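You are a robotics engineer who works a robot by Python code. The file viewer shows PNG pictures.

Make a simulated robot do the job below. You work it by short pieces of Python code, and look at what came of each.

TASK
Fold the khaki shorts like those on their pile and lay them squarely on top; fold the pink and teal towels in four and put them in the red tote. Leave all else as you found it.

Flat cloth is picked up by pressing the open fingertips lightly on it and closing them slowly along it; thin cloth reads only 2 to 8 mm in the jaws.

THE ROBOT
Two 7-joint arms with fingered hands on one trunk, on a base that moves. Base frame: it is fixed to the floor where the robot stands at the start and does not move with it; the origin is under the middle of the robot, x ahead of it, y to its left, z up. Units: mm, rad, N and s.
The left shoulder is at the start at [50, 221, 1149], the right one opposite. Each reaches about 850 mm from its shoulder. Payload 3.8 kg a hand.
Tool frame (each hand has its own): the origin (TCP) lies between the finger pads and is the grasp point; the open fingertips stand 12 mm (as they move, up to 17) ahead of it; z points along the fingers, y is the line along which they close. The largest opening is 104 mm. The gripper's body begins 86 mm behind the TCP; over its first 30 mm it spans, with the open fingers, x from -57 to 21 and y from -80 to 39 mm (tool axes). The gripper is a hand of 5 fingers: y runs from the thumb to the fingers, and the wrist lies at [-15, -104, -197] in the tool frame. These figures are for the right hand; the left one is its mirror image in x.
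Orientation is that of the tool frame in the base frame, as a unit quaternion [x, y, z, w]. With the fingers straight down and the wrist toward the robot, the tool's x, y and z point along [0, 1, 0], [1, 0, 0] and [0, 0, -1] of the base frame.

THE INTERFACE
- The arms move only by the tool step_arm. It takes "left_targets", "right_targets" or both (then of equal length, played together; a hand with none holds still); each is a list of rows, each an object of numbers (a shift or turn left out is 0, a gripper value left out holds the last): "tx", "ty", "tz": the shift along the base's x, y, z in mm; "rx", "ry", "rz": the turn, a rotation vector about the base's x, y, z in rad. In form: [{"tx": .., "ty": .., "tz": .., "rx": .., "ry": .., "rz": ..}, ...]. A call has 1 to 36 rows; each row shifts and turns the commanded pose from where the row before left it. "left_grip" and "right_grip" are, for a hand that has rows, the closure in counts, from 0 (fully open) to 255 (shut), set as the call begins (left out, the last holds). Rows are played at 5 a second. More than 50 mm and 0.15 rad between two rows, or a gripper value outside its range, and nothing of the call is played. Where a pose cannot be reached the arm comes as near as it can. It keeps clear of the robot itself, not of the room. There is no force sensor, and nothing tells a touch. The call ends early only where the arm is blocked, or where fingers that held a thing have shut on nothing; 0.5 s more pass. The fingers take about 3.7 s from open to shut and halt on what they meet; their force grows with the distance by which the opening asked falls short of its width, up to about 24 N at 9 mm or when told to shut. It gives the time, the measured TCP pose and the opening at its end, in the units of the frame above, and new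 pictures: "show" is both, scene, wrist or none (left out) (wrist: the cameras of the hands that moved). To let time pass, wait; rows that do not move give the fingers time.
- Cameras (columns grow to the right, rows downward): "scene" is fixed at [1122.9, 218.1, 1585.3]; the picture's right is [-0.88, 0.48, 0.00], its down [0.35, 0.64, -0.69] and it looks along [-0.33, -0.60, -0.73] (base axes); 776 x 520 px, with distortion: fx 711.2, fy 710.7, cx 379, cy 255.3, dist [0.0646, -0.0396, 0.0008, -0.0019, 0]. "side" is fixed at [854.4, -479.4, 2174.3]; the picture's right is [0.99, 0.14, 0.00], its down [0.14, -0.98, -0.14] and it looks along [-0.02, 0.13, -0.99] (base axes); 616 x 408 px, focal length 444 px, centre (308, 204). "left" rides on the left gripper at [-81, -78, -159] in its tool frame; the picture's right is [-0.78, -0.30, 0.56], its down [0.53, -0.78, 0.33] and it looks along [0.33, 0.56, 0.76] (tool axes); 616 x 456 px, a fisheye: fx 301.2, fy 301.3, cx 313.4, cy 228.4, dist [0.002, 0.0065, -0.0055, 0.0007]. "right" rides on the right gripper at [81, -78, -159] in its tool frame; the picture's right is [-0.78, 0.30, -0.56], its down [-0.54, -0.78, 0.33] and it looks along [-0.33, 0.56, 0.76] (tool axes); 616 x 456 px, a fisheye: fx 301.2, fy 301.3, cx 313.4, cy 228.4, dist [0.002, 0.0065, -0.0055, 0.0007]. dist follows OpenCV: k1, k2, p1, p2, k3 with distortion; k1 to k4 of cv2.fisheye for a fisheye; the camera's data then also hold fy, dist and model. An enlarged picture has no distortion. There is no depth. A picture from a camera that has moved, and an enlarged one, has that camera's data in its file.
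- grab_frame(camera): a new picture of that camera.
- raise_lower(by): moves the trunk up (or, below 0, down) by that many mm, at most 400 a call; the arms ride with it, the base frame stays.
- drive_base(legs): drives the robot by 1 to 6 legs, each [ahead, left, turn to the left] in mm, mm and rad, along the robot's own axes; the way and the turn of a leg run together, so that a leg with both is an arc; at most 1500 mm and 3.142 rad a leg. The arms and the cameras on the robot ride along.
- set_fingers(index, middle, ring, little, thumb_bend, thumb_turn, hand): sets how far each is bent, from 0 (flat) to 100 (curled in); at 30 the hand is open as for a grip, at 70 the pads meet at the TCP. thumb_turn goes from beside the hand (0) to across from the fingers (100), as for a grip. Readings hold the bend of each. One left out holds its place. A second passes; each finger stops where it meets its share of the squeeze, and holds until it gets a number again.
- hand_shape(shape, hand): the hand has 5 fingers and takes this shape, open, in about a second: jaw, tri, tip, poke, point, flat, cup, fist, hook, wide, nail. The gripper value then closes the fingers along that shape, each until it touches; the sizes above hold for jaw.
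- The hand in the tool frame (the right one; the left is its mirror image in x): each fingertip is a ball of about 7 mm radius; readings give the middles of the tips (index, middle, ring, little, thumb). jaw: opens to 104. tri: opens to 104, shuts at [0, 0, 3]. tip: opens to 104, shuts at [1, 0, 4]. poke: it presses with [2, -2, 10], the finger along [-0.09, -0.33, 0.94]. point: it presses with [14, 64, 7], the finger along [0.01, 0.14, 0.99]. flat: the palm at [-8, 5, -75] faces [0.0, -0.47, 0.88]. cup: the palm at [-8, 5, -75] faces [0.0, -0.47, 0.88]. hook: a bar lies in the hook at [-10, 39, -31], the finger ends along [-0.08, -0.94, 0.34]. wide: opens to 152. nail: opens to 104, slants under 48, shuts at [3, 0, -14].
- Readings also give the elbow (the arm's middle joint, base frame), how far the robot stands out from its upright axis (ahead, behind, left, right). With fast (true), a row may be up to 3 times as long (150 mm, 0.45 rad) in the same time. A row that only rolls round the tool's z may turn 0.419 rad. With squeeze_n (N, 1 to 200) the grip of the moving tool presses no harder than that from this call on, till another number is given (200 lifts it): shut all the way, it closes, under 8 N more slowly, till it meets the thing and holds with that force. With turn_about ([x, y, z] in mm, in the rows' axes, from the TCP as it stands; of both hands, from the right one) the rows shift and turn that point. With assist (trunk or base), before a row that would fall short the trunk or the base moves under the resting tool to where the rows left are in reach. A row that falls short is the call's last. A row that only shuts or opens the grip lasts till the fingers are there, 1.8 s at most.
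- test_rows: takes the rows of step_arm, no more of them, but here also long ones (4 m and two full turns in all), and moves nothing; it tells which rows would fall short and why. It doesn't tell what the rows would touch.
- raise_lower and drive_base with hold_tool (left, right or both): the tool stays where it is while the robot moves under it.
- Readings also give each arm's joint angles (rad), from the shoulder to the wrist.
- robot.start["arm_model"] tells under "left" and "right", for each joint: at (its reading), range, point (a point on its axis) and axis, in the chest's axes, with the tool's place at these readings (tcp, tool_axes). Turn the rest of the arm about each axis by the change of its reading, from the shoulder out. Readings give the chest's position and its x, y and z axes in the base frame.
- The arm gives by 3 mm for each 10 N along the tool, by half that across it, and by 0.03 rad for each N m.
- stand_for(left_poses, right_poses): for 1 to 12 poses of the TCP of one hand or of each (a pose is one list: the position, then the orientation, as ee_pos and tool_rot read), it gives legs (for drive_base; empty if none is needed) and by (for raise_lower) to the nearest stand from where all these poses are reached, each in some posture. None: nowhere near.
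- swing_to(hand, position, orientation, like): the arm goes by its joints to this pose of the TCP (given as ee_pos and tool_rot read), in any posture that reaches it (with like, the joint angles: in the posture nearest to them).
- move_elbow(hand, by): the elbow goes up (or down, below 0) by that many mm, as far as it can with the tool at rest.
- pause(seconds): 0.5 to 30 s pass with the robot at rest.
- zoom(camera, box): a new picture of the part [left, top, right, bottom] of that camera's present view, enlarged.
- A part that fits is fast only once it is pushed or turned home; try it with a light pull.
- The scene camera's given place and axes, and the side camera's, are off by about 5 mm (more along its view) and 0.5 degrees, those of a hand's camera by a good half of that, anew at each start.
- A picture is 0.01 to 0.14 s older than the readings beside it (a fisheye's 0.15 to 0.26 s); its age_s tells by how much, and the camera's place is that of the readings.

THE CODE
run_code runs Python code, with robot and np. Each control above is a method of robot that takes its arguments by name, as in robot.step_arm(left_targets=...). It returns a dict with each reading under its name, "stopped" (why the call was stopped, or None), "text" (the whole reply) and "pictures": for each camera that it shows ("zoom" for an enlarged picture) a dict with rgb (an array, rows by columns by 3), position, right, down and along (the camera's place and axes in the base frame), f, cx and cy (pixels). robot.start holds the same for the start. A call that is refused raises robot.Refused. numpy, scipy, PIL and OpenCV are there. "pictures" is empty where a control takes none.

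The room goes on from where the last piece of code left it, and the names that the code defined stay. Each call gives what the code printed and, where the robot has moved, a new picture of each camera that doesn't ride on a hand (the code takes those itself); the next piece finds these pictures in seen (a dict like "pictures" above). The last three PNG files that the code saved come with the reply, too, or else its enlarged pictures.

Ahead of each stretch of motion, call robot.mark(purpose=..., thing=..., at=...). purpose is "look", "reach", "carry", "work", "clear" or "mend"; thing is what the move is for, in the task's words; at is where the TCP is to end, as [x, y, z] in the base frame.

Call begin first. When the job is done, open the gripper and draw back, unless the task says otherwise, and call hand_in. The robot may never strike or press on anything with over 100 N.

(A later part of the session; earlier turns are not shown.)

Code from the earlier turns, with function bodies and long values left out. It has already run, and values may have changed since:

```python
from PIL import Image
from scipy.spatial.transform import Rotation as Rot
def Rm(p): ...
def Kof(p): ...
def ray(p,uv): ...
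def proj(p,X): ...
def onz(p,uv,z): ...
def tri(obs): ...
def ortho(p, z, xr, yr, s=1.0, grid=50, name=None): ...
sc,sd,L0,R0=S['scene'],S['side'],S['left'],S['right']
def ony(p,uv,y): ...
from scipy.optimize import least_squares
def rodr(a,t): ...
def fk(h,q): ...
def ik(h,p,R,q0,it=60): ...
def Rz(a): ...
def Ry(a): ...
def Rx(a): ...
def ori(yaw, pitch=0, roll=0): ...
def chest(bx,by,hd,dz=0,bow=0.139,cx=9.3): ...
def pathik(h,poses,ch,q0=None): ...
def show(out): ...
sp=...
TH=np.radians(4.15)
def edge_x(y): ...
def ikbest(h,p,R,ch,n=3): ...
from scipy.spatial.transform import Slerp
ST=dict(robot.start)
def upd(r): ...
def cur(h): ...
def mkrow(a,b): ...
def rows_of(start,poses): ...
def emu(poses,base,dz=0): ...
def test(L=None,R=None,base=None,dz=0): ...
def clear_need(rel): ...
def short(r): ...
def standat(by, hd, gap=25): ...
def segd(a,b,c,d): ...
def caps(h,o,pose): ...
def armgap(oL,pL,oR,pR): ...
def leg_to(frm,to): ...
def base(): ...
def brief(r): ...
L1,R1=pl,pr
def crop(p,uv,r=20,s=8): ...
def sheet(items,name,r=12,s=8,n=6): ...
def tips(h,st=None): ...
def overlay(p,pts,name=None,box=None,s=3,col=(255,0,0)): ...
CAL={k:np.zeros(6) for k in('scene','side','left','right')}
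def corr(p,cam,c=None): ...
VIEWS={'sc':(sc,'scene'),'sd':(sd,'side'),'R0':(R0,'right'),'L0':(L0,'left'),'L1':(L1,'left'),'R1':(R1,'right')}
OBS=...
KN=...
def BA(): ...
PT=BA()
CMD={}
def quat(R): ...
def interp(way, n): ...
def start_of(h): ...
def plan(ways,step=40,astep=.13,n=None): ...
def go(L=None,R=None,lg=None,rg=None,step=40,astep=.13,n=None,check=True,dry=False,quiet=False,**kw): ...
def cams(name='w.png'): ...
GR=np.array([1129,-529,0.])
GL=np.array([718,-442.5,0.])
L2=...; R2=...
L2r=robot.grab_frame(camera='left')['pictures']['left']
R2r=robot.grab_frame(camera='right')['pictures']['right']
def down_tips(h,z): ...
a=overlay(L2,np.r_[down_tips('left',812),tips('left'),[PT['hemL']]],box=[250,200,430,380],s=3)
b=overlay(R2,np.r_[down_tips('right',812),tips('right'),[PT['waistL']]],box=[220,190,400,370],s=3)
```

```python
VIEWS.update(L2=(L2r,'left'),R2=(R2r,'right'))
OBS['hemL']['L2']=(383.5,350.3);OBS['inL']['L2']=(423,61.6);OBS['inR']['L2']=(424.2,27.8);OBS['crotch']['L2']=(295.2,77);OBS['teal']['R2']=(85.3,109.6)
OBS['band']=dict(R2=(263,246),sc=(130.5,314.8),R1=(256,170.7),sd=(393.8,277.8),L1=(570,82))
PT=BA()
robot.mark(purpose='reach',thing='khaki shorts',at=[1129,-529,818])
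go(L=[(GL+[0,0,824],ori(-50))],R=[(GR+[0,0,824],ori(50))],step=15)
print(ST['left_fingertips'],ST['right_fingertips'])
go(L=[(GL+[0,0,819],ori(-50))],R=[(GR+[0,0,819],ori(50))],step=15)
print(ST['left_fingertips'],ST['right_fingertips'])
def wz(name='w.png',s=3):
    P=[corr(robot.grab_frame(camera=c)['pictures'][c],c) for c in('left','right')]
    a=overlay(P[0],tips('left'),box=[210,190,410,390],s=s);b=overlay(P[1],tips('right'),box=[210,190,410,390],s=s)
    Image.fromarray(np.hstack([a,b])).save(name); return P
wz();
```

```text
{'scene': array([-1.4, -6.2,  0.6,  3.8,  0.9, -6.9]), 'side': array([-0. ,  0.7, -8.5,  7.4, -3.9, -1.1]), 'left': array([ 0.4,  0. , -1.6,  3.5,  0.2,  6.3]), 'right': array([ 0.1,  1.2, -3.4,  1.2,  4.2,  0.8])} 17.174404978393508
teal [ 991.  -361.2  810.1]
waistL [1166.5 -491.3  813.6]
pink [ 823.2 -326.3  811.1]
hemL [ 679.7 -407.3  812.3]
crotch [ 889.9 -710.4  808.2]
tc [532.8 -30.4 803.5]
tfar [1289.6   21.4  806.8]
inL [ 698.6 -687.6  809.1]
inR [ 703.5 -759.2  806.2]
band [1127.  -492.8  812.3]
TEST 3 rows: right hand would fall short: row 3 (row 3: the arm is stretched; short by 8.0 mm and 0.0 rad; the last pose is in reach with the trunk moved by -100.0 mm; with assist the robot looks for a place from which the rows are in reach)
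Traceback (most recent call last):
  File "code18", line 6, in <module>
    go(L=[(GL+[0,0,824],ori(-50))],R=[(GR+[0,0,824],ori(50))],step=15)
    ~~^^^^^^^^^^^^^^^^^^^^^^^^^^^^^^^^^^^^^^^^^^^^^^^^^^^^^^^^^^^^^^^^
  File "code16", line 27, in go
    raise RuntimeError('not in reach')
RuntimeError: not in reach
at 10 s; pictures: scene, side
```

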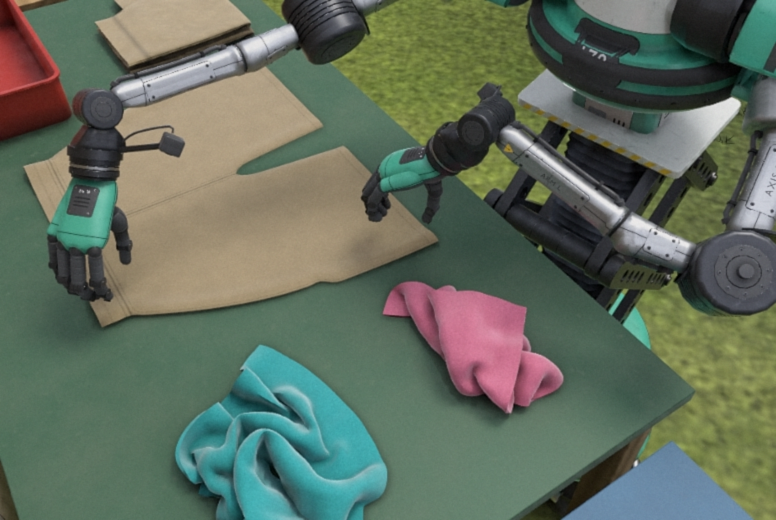

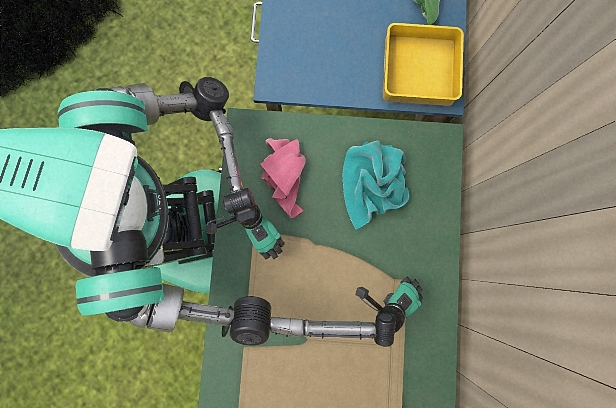

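```python
r=upd(robot.raise_lower(by=-34));brief(r);print(r['chest position'],r['chest axes'],r['stands out']);CMD.clear()
def wz(name='w.png',s=3):
    P=[corr(robot.grab_frame(camera=c)['pictures'][c],c) for c in('left','right')]
    a=overlay(P[0],tips('left'),box=[210,190,410,390],s=s);b=overlay(P[1],tips('right'),box=[210,190,410,390],s=s)
    Image.fromarray(np.hstack([a,b])).save(name); return P
GR=np.array([1128,-528,0.])
go(L=[(GL+[0,0,819],ori(-50))],R=[(GR+[0,0,819],ori(46))],step=15)
print(ST['left_fingertips'],ST['right_fingertips'])
wz();
```

```text
t 10.6 stopped None base [344.7, -428.6, 0.313]
  left [717.4, -442.3, 827.5] w 50.0 bend [50.0, 51.0, 50.0, 50.0, 51.0, 100.0] q [0.902, 0.265, -1.134, 2.058, 0.698, -1.381, 0.229] elb [509.1, -87.2, 902.1]
  right [1127.5, -529.2, 827.6] w 50.2 bend [50.0, 51.0, 50.0, 50.0, 50.0, 100.0] q [1.253, 0.393, -0.178, 0.639, 0.805, -1.25, -0.819] elb [744.1, -641.9, 1006.0]
[365.0, -419.4, 1118.2] [[0.9357, 0.3026, -0.1813], [-0.3078, 0.9515, -0.0001], [0.1724, 0.0559, 0.9834]] [790.0, 340.0, 340.0, 460.0]
t 11.2 stopped None base [344.8, -428.5, 0.313]
  left [717.5, -442.5, 817.7] w 50.0 bend [50.0, 51.0, 50.0, 50.0, 51.0, 100.0] q [0.888, 0.272, -1.145, 2.046, 0.688, -1.358, 0.222] elb [506.0, -87.1, 898.9]
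  right [1128.4, -527.6, 819.3] w 50.2 bend [50.0, 51.0, 50.0, 50.0, 50.0, 100.0] q [1.208, 0.393, -0.18, 0.698, 0.777, -1.218, -0.728] elb [739.0, -642.9, 994.9]
  err left [-0.5  0.  -1.3] [-2. -1. -0.]
  err right [0.4 0.4 0.3] [ 0. -4.  4.]
[[-6.6, 33.3, 4.1], [11.5, 32.6, 3.5], [27.2, 33.2, 0.3], [41.7, 35.1, -11.9], [0.0, -33.7, 2.7]] [[5.8, 31.9, 3.8], [-11.2, 32.4, 3.7], [-27.2, 32.2, -0.3], [-42.2, 35.0, -12.5], [-0.2, -32.2, 3.2]]
at 11 s; pictures: scene, side, w.png
```

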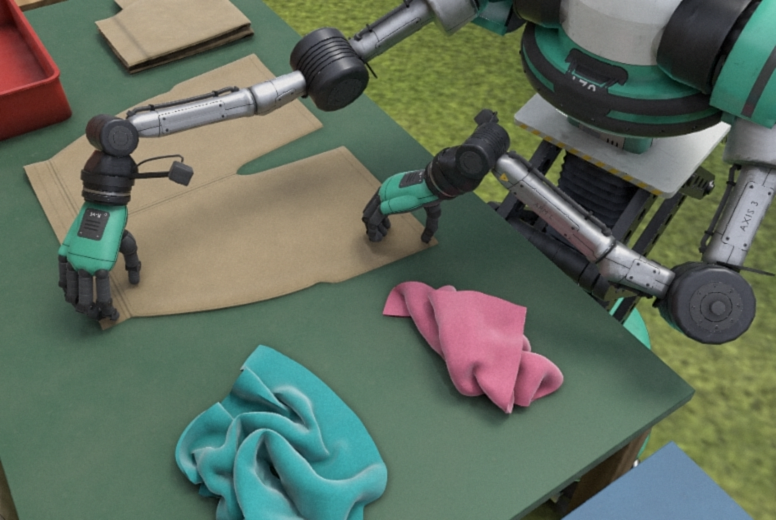

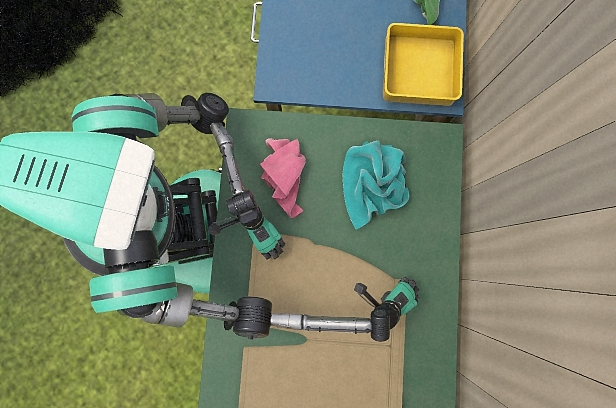

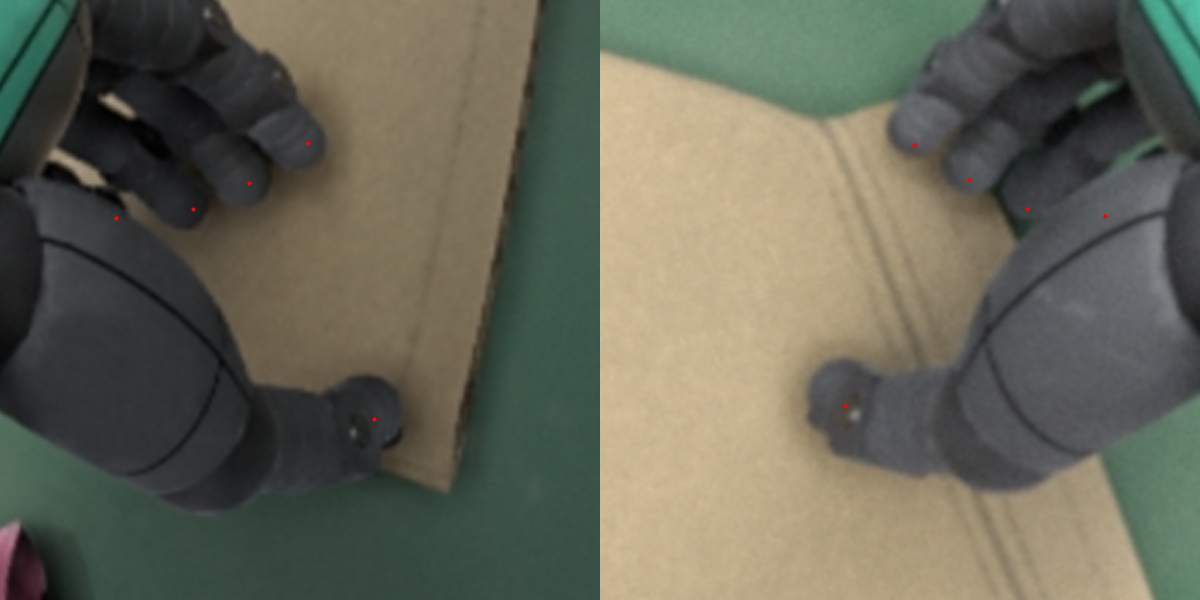

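```python
go(L=[(GL+[0,0,815.5],ori(-50))],R=[(GR+[0,0,816],ori(46))],step=15)
print(ST['left_fingertips'],ST['right_fingertips'])
wz();
```

```text
t 11.9 stopped None base [344.8, -428.5, 0.313]
  left [718.1, -442.3, 815.8] w 50.4 bend [50.0, 51.0, 50.0, 50.0, 50.0, 100.0] q [0.888, 0.271, -1.147, 2.037, 0.689, -1.356, 0.218] elb [506.0, -87.1, 898.9]
  right [1128.8, -527.1, 818.8] w 50.7 bend [51.0, 51.0, 50.0, 50.0, 50.0, 100.0] q [1.208, 0.391, -0.18, 0.691, 0.778, -1.213, -0.733] elb [739.0, -642.9, 994.9]
  err left [0.1 0.2 0.3] [-1.  2. -0.]
  err right [0.8 0.9 2.8] [ 2. -5.  4.]
[[-6.6, 33.3, 4.1], [11.5, 32.6, 3.5], [27.2, 33.2, 0.3], [41.7, 35.1, -11.9], [0.0, -33.7, 2.7]] [[5.8, 31.9, 3.8], [-11.0, 31.9, 2.4], [-27.2, 32.2, -0.3], [-42.2, 35.0, -12.5], [-0.2, -32.2, 3.2]]
at 12 s; pictures: scene, side, w.png
```

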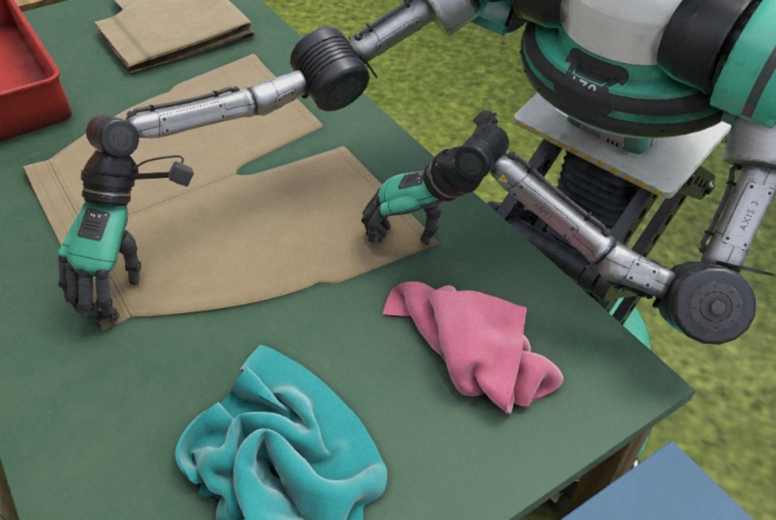

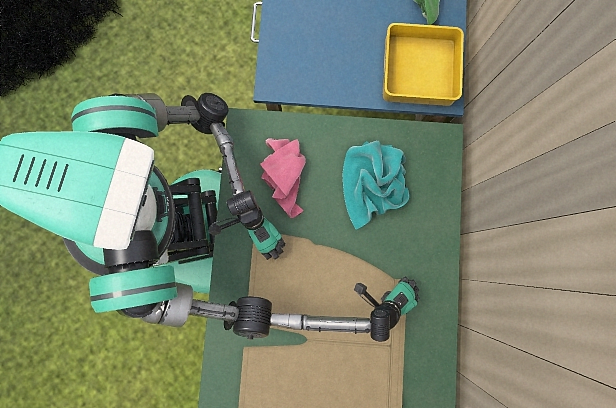

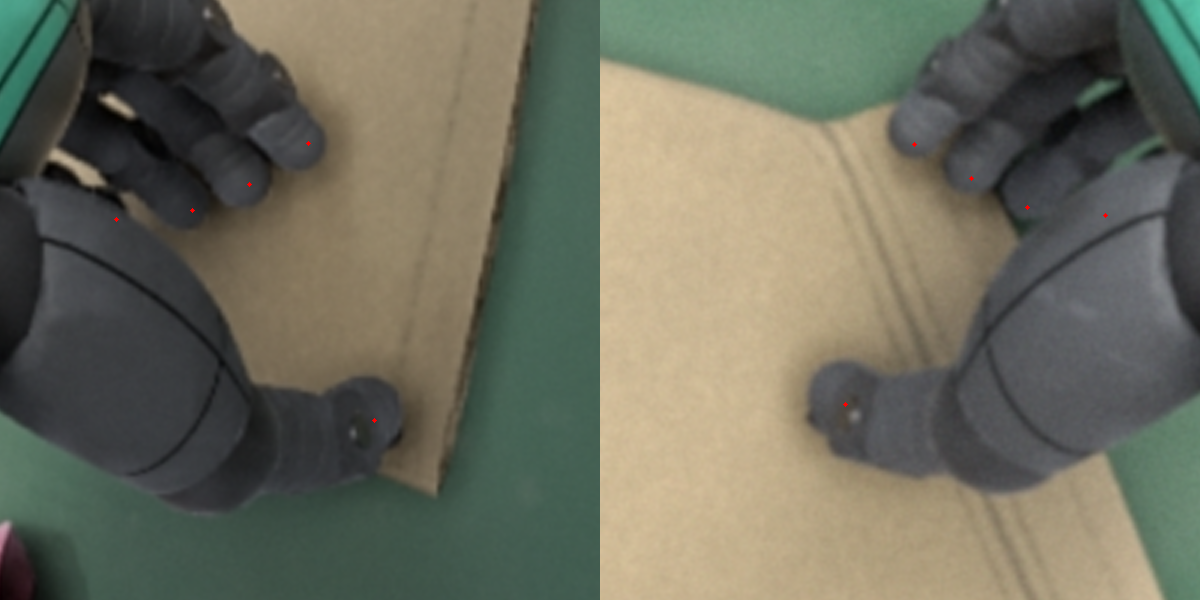

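```python
def dirv(yaw): return np.array([np.cos(np.radians(yaw)),np.sin(np.radians(yaw)),0])
robot.mark(purpose='work',thing='khaki shorts',at=[1116,-541,816])
GL1=GL+18*dirv(-50);GR1=GR-18*dirv(46)
go(L=[(GL+2*dirv(-50)+[0,0,813],ori(-50)),(GL1+[0,0,813],ori(-50))],R=[(GR1+[0,0,816.5],ori(46))],n=10,lg=255,rg=255)
print(ST['left_fingertips'],ST['right_fingertips'])
wz();
```

```text
t 14.4 stopped None base [344.7, -428.5, 0.313]
  left [728.9, -455.5, 815.5] w 8.0 bend [62.0, 65.0, 71.0, 72.0, 70.0, 100.0] q [0.908, 0.215, -1.155, 1.972, 0.684, -1.351, 0.213] elb [516.0, -101.1, 901.0]
  right [1115.9, -539.7, 819.5] w 0.0 bend [70.0, 70.0, 72.0, 72.0, 70.0, 100.0] q [1.121, 0.431, -0.157, 0.836, 0.792, -1.26, -0.698] elb [729.1, -658.0, 976.0]
  err left [-0.7  0.8  2.5] [-1.  4. -0.]
  err right [0.4 1.2 3. ] [-1. -8.  5.]
[[-6.5, 16.7, 4.4], [11.3, 13.7, 2.3], [27.3, -0.1, 1.3], [43.1, 2.6, -11.5], [-0.6, -6.9, 3.2]] [[5.8, 3.2, 3.6], [-10.9, 3.3, 4.1], [-28.4, 0.3, 0.0], [-42.3, 1.9, -11.8], [0.3, -14.2, 4.5]]
at 14 s; pictures: scene, side, w.png
```

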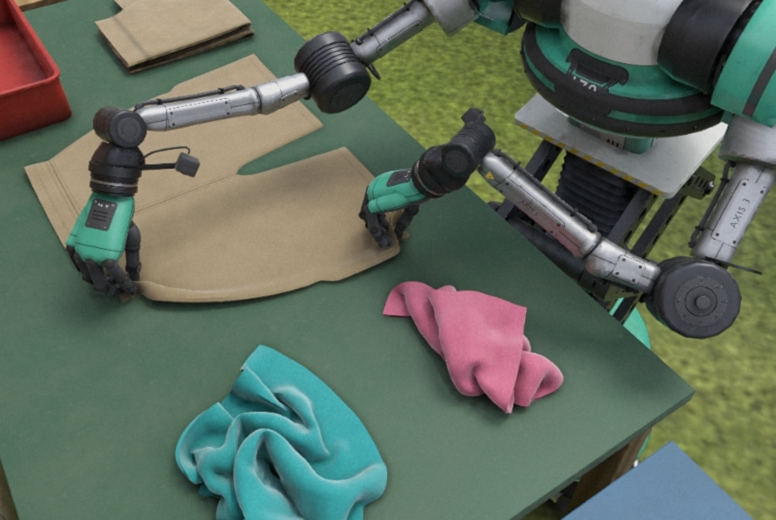

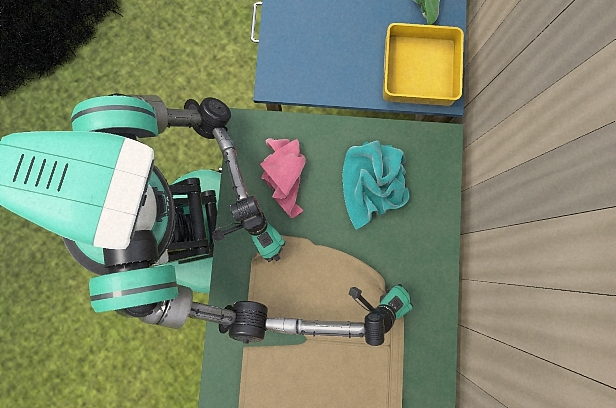

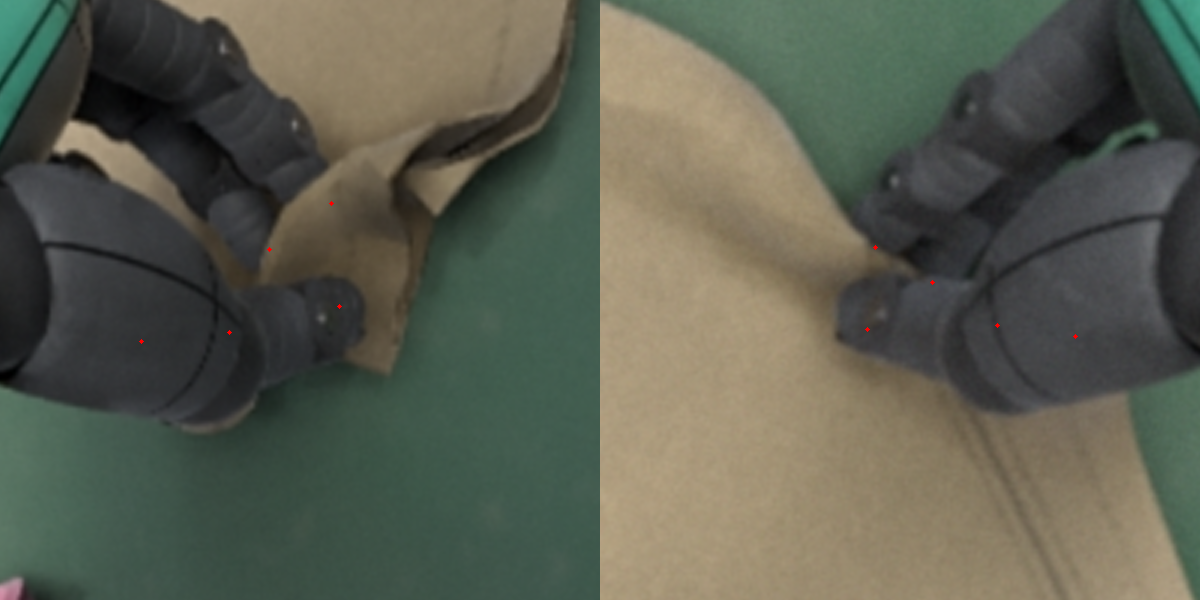

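```python
def zoom(cam,box,name):
    z=robot.zoom(camera=cam,box=box)['pictures']['zoom'];Image.fromarray(z['rgb']).save(name);return corr(z,cam)
zoom('scene',[50,220,200,330],'z1.png');zoom('right',[240,220,380,360],'z2.png');zoom('side',[350,260,430,340],'z3.png');
```

```text
at 15 s; pictures: z1.png, z2.png, z3.png
```

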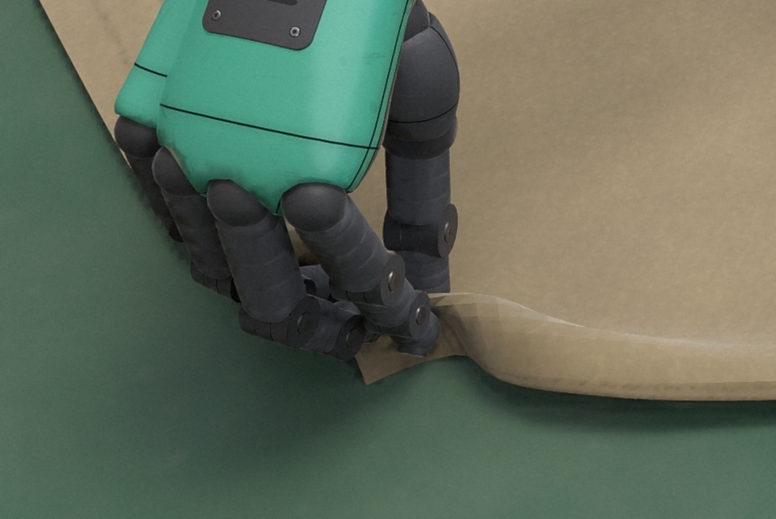

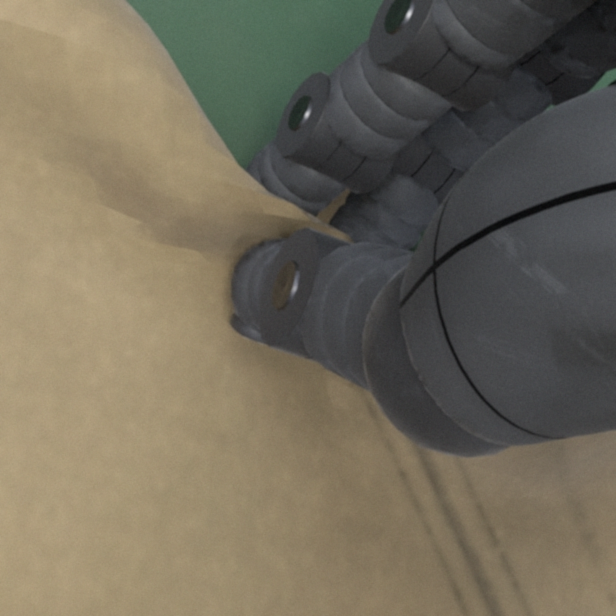

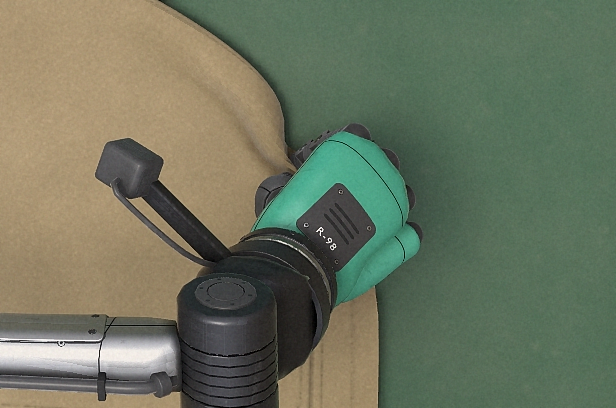

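```python
SC=corr(sc,'scene');SD=corr(sd,'side')
for k,(a,b) in sp.items(): print(k,onz(SC,a,811)[0],None if b is None else onz(SD,b,811)[0])
robot.mark(purpose='work',thing='khaki shorts',at=[1122,-550,865])
go(L=[([731,-458,835],ori(-50)),([737,-472,880],ori(-52))],R=[([1117,-542,835],ori(46)),([1122,-550,865],ori(46))],step=20)
wz();
```

```text
hemL [ 679.5 -409.4  811. ] [ 680.9 -408.3  811. ]
waistL [1166.3 -492.3  811. ] [1166.2 -493.1  811. ]
inL [ 700.4 -684.   811. ] [ 700.9 -688.1  811. ]
inR [ 706.  -756.2  811. ] [ 703.1 -758.4  811. ]
crotch [ 888.8 -709.1  811. ] [ 889.5 -711.4  811. ]
hemR [  722.7 -1040.    811. ] None
waistR [1192.6 -894.8  811. ] None
seamtop [1136.6 -694.6  811. ] [1137.7 -693.8  811. ]
t 16.6 stopped None base [344.8, -428.6, 0.313]
  left [737.5, -472.2, 879.4] w 2.9 bend [63.0, 65.0, 68.0, 69.0, 70.0, 100.0] q [1.021, 0.105, -1.087, 1.953, 0.775, -1.484, 0.229] elb [549.1, -122.8, 925.0]
  right [1121.8, -550.3, 863.4] w 0.0 bend [68.0, 71.0, 72.0, 72.0, 69.0, 100.0] q [1.204, 0.452, -0.161, 0.827, 0.791, -1.344, -0.684] elb [738.1, -660.9, 997.9]
  err left [ 0.5 -0.2 -0.6] [5. 4. 3.]
  err right [-0.2 -0.3 -1.6] [-1. -2.  5.]
at 17 s; pictures: scene, side, w.png
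```

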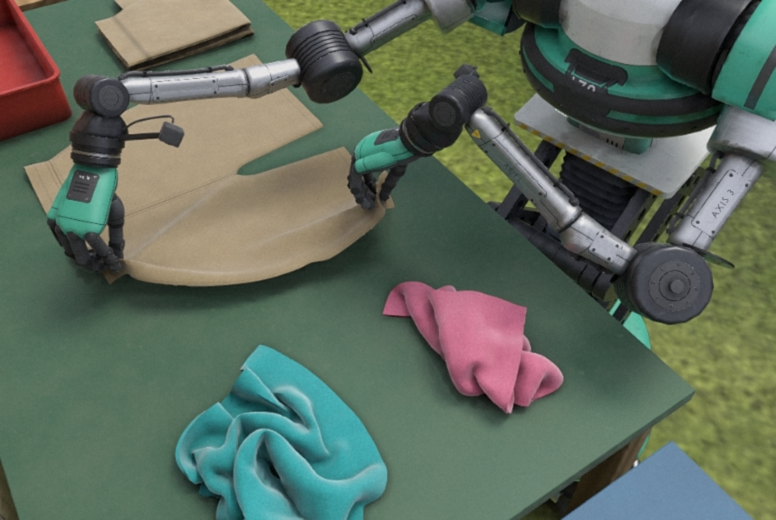

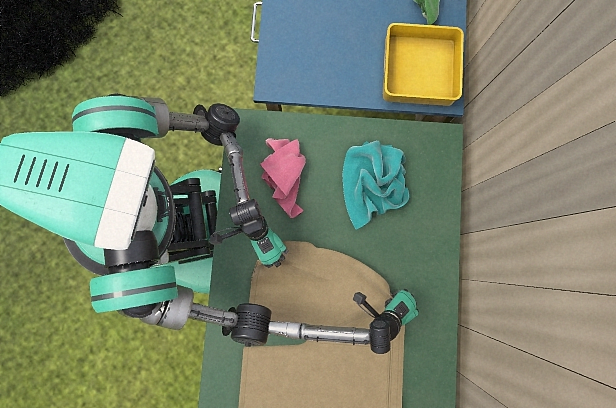

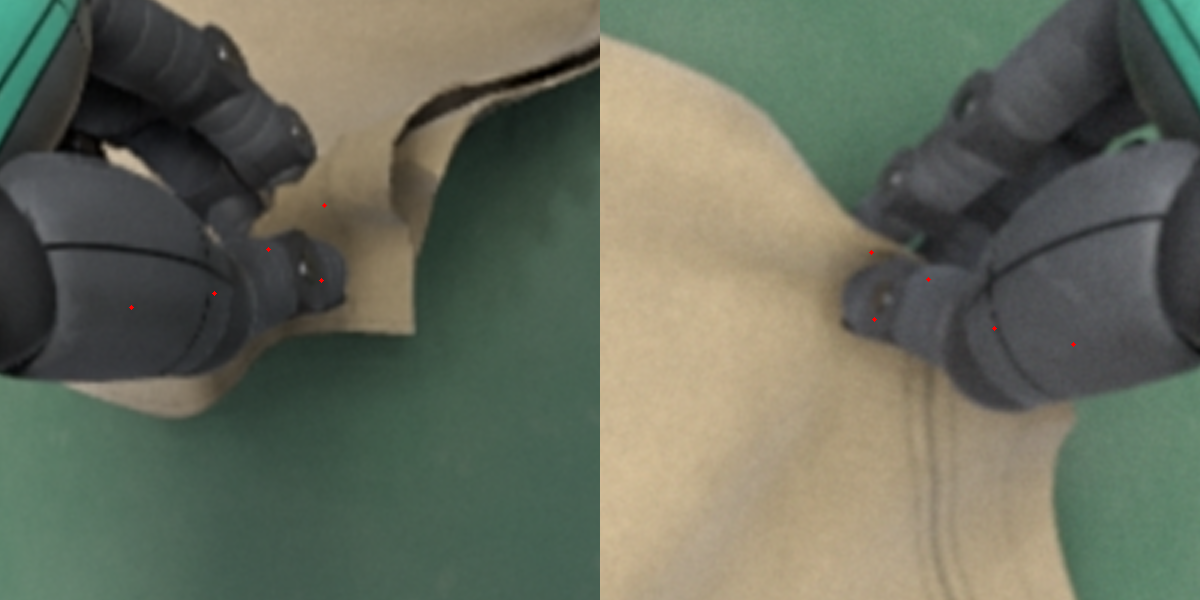

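```python
C0=np.array([889,-710.]);ANG=np.radians(3.9);U=np.array([np.cos(ANG),np.sin(ANG)]);V=np.array([-U[1],U[0]])
def uv2(u,v,z): return np.r_[C0+u*U+v*V,z]
def touv(p): d=np.array(p[:2])-C0; return np.array([d@U,d@V])
print(touv(GL1),touv(GR1))
def chest(bx,by,hd,dz=-36,bow=0.182,cx=22):
    return np.array([bx,by,0])+Rz(hd)@np.array([cx,0,1154.1+dz]),Rz(hd)@Ry(bow)
def ride(pose,A,B):
    T=Rz(B[2]-A[2]); return (T@(np.array(pose[0])-[A[0],A[1],0])+[B[0],B[1],0],T@pose[1])
pL=(uv2(-143+12,195,985),ori(-62));pR=(uv2(238+10,110,915),ori(40))
A=base()
for B in [(360,-1005,A[2]+np.radians(24)),(360,-985,A[2]+np.radians(22.5))]:
    print('gap',(edge_x(B[1])-B[0])*np.cos(TH)-clear_need(B[2]-TH))
    for s in (0.25,0.5,0.75,1):
        lg=leg_to(A,B);th=lg[2]*s;d=Rz(A[2]+th/2)@np.array([lg[0],lg[1],0])*s*np.sinc(th/2/np.pi);Bs=(A[0]+d[0],A[1]+d[1],A[2]+th)
        print(s,touv(ride(pL,A,Bs)[0]),touv(ride(pR,A,Bs)[0]),'gap',round((edge_x(Bs[1])-Bs[0])-clear_need(Bs[2]-TH)))
    for bb,l,r_ in((A,pL,pR),(B,(uv2(-143,-258,835),ori(-45)),(uv2(238,-150,835),ori(60))),(B,(uv2(-143,-258,835),ori(-55)),(uv2(238,-150,835),ori(70)))):
        ch=chest(*bb);oL=pathik('left',[l]*3,ch,ST['left_joint angles'])[-1];oR=pathik('right',[r_]*3,ch,ST['right_joint angles'])[-1]
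        show([oL,oR]);print('armgap',round(armgap(oL,l,oR,r_)))
go(L=[pL],R=[pR],dry=True);
```

```text
[-141.8  264. ] [237.5 153.3]
gap 28.987720297390638
0.25 [-149.    94.4] [236.8  49.5] gap 44
0.5 [-156.4   -7.4] [232.  -11.8] gap 52
0.75 [-153.  -109.5] [233.7 -73.3] gap 47
1 [-139.1 -210.7] [ 241.7 -134.2] gap 30
[ 1.55  0.02 -1.21  1.75  1.26 -1.33  0.26] 0 0.0 elb [ 617. -132. 1063.] wr [ 709. -425. 1182.]
[ 1.28  0.53 -0.22  0.85  0.81 -1.39 -0.56] 0 0.0 elb [ 743. -682. 1020.] wr [1058. -662. 1112.]
armgap 72
[ 1.15 -0.06 -1.33  1.68  0.94 -1.22  0.06] 0 0.0 elb [ 469. -672.  953.] wr [ 701. -893. 1032.]
[ 1.07  0.54 -0.16  0.93  0.8  -1.26 -0.53] 0 0.0 elb [  811. -1093.   975.] wr [1097. -941. 1032.]
armgap 55
[ 1.18 -0.07 -1.32  1.61  1.09 -1.21 -0.17] 0 0.0 elb [ 474. -672.  960.] wr [ 716. -883. 1032.]
[ 1.16  0.53 -0.17  0.78  0.88 -1.3  -0.77] 0 0.0 elb [  818. -1083.   993.] wr [1115. -947. 1032.]
armgap 52
gap 27.670946604729295
0.25 [-147.    96.6] [238.5  49.1] gap 41
0.5 [-153.3   -3. ] [235.  -12.4] gap 49
0.75 [-149.8 -102.6] [237.5 -74. ] gap 44
1 [-136.6 -201.5] [ 246.1 -135. ] gap 28
[ 1.55  0.02 -1.21  1.75  1.26 -1.33  0.26] 0 0.0 elb [ 617. -132. 1063.] wr [ 709. -425. 1182.]
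[ 1.28  0.53 -0.22  0.85  0.81 -1.39 -0.56] 0 0.0 elb [ 743. -682. 1020.] wr [1058. -662. 1112.]
armgap 72
[ 1.15 -0.08 -1.34  1.68  0.91 -1.22  0.11] 0 0.0 elb [ 481. -660.  953.] wr [ 701. -893. 1032.]
[ 1.07  0.54 -0.16  0.94  0.81 -1.27 -0.55] 0 0.0 elb [  808. -1087.   973.] wr [1097. -941. 1032.]
armgap 47
[ 1.18 -0.09 -1.33  1.62  1.06 -1.2  -0.12] 0 0.0 elb [ 485. -659.  960.] wr [ 716. -883. 1032.]
[ 1.15  0.53 -0.17  0.8   0.9  -1.31 -0.79] 0 0.0 elb [  815. -1076.   991.] wr [1115. -947. 1032.]
armgap 45
TEST 3 rows: every row is in reach
at 17 s; pictures: scene, side
```

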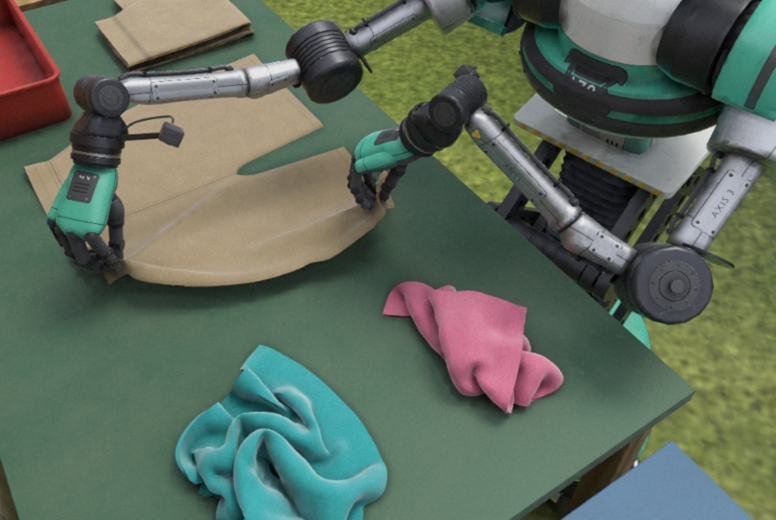

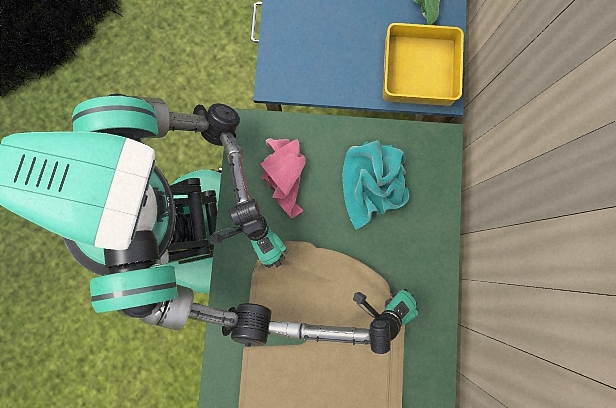

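```python
robot.mark(purpose='work',thing='khaki shorts',at=list(map(float,pR[0])))
go(L=[pL],R=[pR],step=30)
A=base();B=(362,-985,A[2]+np.radians(24.3))
print(touv(ride(pL,A,B)[0]),touv(ride(pR,A,B)[0]))
Image.fromarray(robot.grab_frame(camera='scene')['pictures']['scene']['rgb']).save('mid.png')
robot.mark(purpose='work',thing='khaki shorts',at=list(map(float,ride(pR,A,B)[0])))
r=upd(robot.drive_base(legs=[leg_to(A,B)]));brief(r);CMD.clear()
print(touv(cur('left')[0]),touv(cur('right')[0]))
L3,R3=cams()
```

```text
t 18.2 stopped None base [344.7, -428.6, 0.313]
  left [745.9, -524.6, 983.2] w 2.9 bend [63.0, 65.0, 68.0, 69.0, 70.0, 100.0] q [1.396, -0.061, -1.089, 1.745, 1.115, -1.473, 0.209] elb [611.0, -153.9, 1023.1]
  right [1129.4, -583.0, 912.7] w 0.0 bend [68.0, 71.0, 72.0, 72.0, 69.0, 100.0] q [1.269, 0.504, -0.15, 0.85, 0.756, -1.407, -0.586] elb [743.1, -673.9, 1016.9]
  err left [ 0.9 -0.2 -1.8] [1. 2. 4.]
  err right [ 0.5  0.4 -2.3] [1. 2. 2.]
[-135.9 -188.7] [ 244.5 -110.2]
t 22.4 stopped None base [360.6, -981.3, 0.729]
  left [767.6, -904.0, 983.3] w 2.9 bend [63.0, 65.0, 68.0, 69.0, 70.0, 100.0] q [1.393, -0.061, -1.089, 1.747, 1.114, -1.471, 0.208] elb [494.0, -622.1, 1022.0]
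  right [1141.3, -802.0, 913.0] w 0.0 bend [68.0, 71.0, 72.0, 72.0, 69.0, 100.0] q [1.269, 0.504, -0.15, 0.852, 0.756, -1.407, -0.585] elb [825.8, -1042.8, 1017.0]
[-134.3 -185.3] [ 245.5 -108.9]
at 23 s; pictures: scene, side, mid.png, w.png
```

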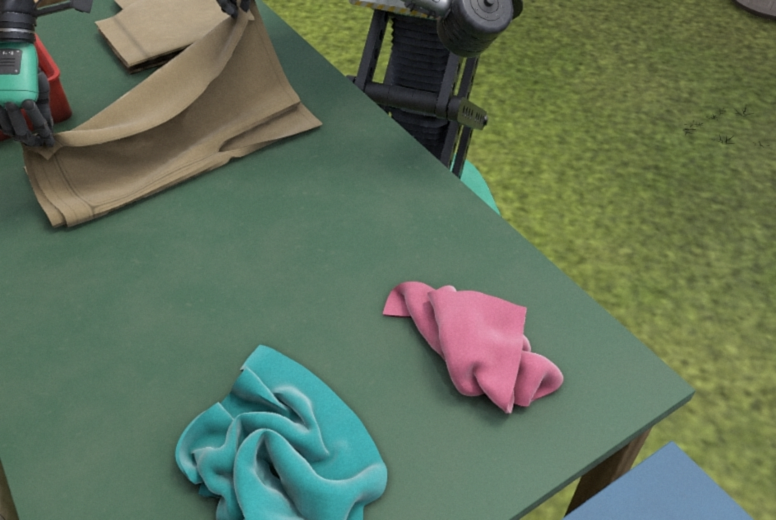

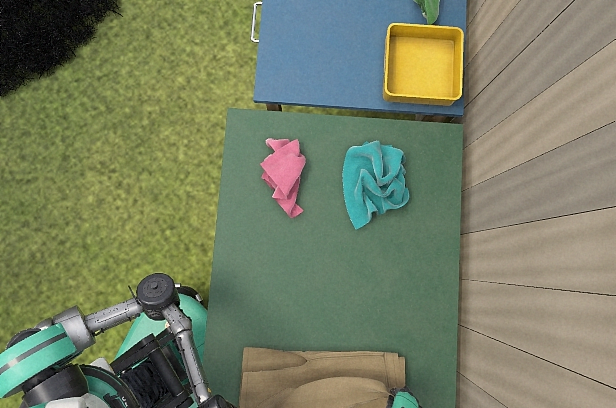

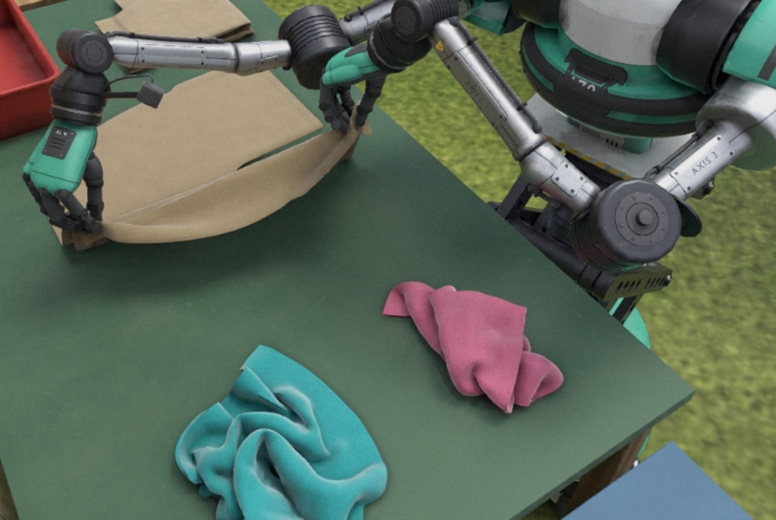

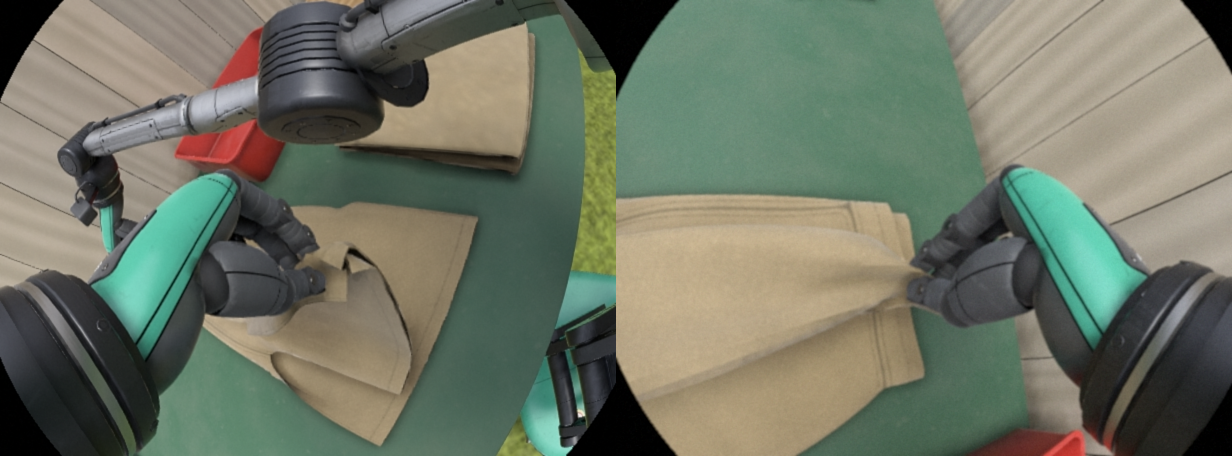

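```python
z1=zoom('scene',[0,0,340,240],'z1.png')
def fixed():
    return corr(robot.grab_frame(camera='scene')['pictures']['scene'],'scene'),corr(robot.grab_frame(camera='side')['pictures']['side'],'side')
a=ortho(L3,811,(650,1250),(-1400,-650),1.0);b=ortho(R3,811,(650,1250),(-1150,-650),1.0)
Image.fromarray(np.hstack([a,b])).save('o1.png')
z2=zoom('side',[225,300,425,408],'z2.png')
```

```text
at 23 s; pictures: z1.png, o1.png, z2.png
```

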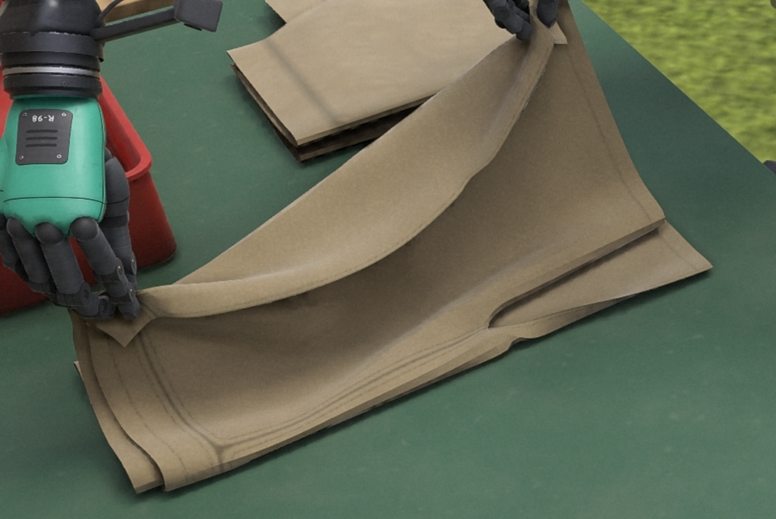

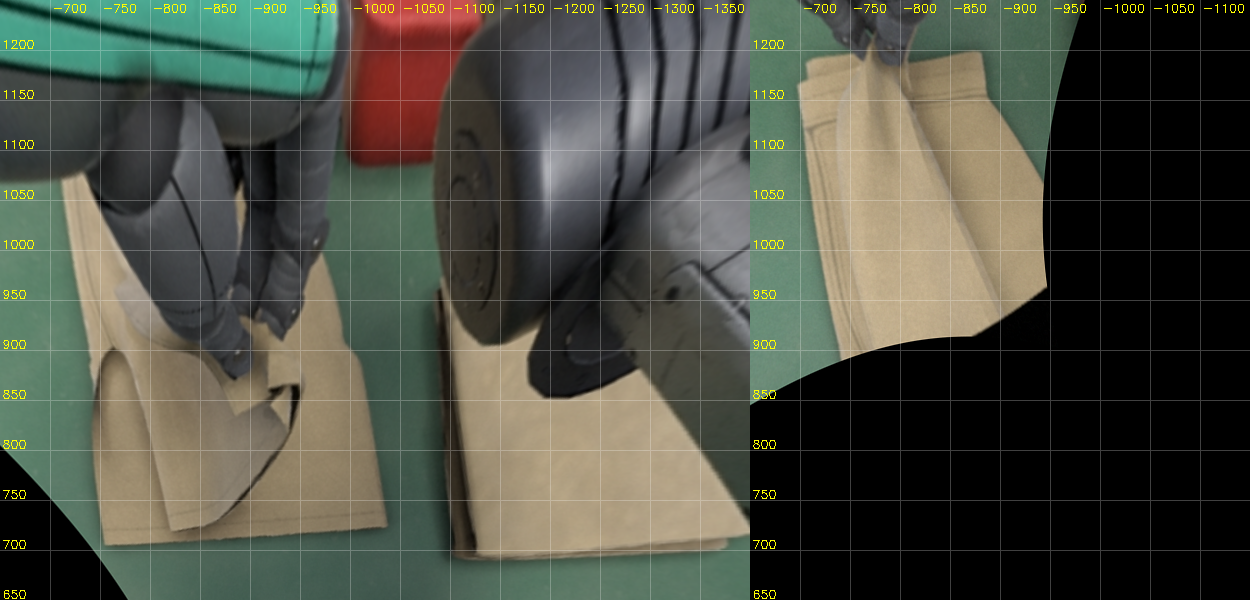

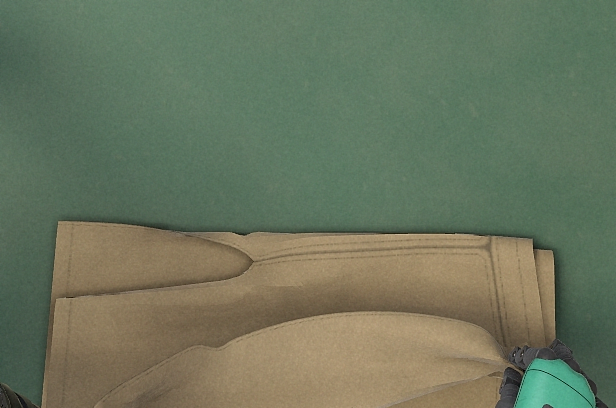

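```python
pL=(uv2(-143,-35,1052),ori(-45));pR=(uv2(243,-8,972),ori(50,12))
ch=chest(*base());oL=pathik('left',[pL]*3,ch,ST['left_joint angles'])[-1];oR=pathik('right',[pR]*3,ch,ST['right_joint angles'])[-1]
show([oL,oR]);print('armgap',round(armgap(oL,pL,oR,pR)))
robot.mark(purpose='work',thing='khaki shorts',at=list(map(float,pR[0])))
go(L=[(uv2(-140,-110,1030),ori(-42)),pL],R=[(uv2(244,-60,950),ori(56,6)),pR],step=25)
L4,R4=cams()
z2=zoom('side',[225,300,425,408],'z2.png')
```

```text
[ 1.62  0.3  -1.02  1.67  1.61 -1.45 -0.18] 0 0.0 elb [ 430. -538. 1089.] wr [ 685. -670. 1249.]
[ 1.29  0.39 -0.26  0.99  0.58 -1.2  -0.15] 0 0.0 elb [  814. -1010.  1016.] wr [1051. -821. 1143.]
armgap 160
t 24.8 stopped None base [360.7, -981.6, 0.729]
  left [749.2, -756.8, 1052.4] w 2.9 bend [63.0, 65.0, 68.0, 69.0, 70.0, 100.0] q [1.494, 0.204, -0.862, 1.676, 1.466, -1.593, -0.178] elb [446.9, -555.1, 1054.9]
  right [1132.2, -703.2, 972.1] w 0.0 bend [68.0, 71.0, 72.0, 72.0, 70.0, 100.0] q [1.272, 0.368, -0.195, 1.012, 0.545, -1.229, -0.171] elb [812.0, -1006.0, 1010.1]
  err left [ 0.5 -2.2  0.4] [-3.  1. -4.]
  err right [ 0.2 -1.7  0.1] [5. 4. 3.]
at 25 s; pictures: scene, side, w.png, z2.png
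```

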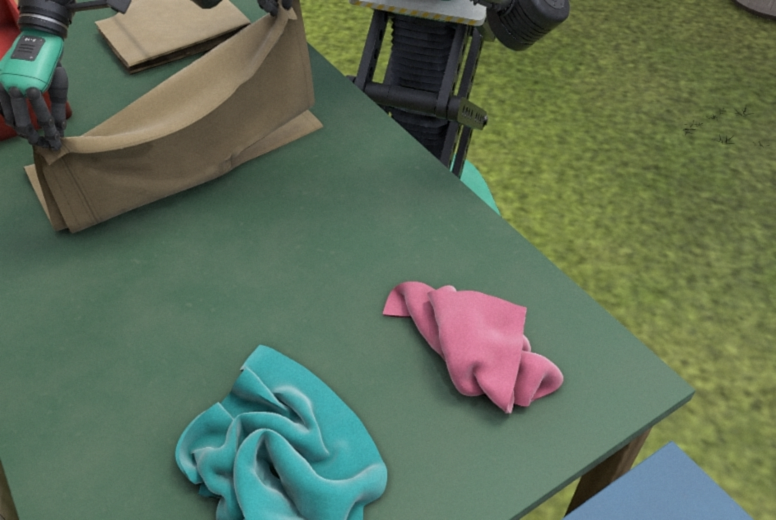

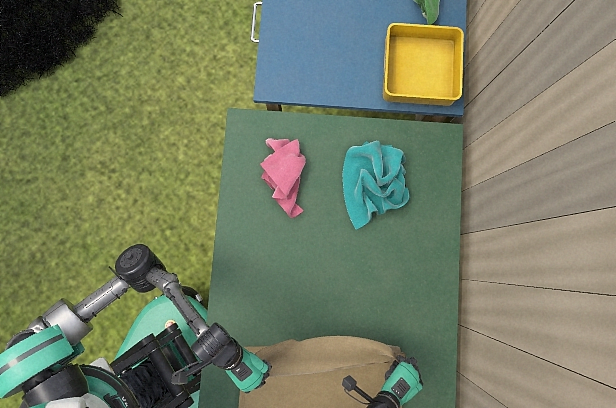

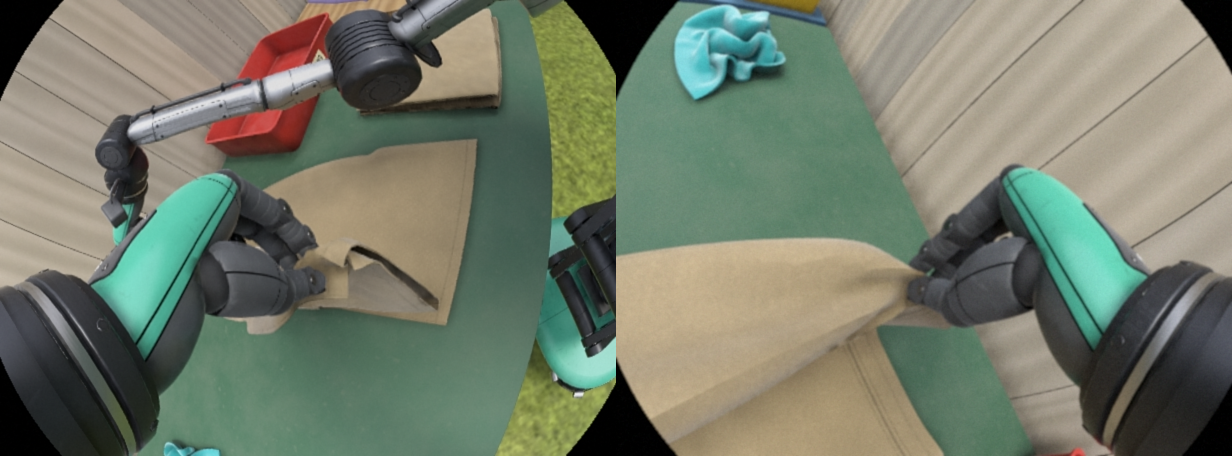

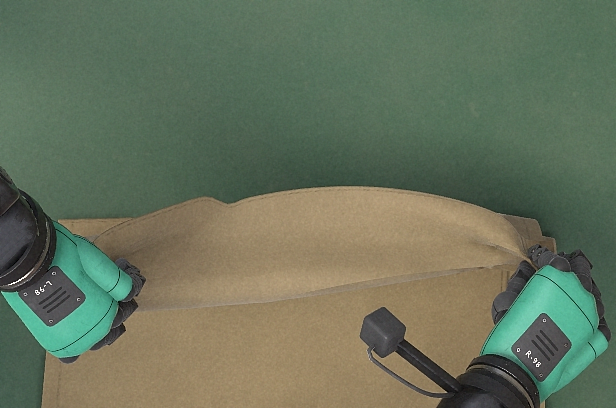

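```python
S4,D4=fixed()
sheet([(S4,(313,108)),(L4,(437,310)),(S4,(323,126)),(L4,(446,325)),(L4,(207,141)),(L3,(176,155)),(L4,(298,149)),(L4,(327,15)),(L3,(236,161)),(S4,(57,73))],'s.png',r=16,s=6)
print(tri([(S4,(313,108)),(L4,(437,310))]),tri([(S4,(323,126)),(L4,(446,325))]))
print(tri([(L4,(207,141)),(L3,(176,155))]))
print(tri([(SC,(58,72)),(L3,(238,161))]))
z=zoom('left',[180,0,420,180],'z1.png')
```

```text
(array([ 715.2, -771.4,  841.3]), [array([0.5, 0.1]), array([-0.4, -0.5])]) (array([ 704.3, -757.4,  807.3]), [array([0.7, 0.1]), array([-0.6, -0.7])])
(array([1316.3, -978.7,  898.6]), [array([-0.1, -0.1]), array([0.1, 0.1])])
(array([ 1082.9, -1004. ,   890.7]), [array([3. , 3.1]), array([-2.1, -3.3])])
at 27 s; pictures: s.png, z1.png
```

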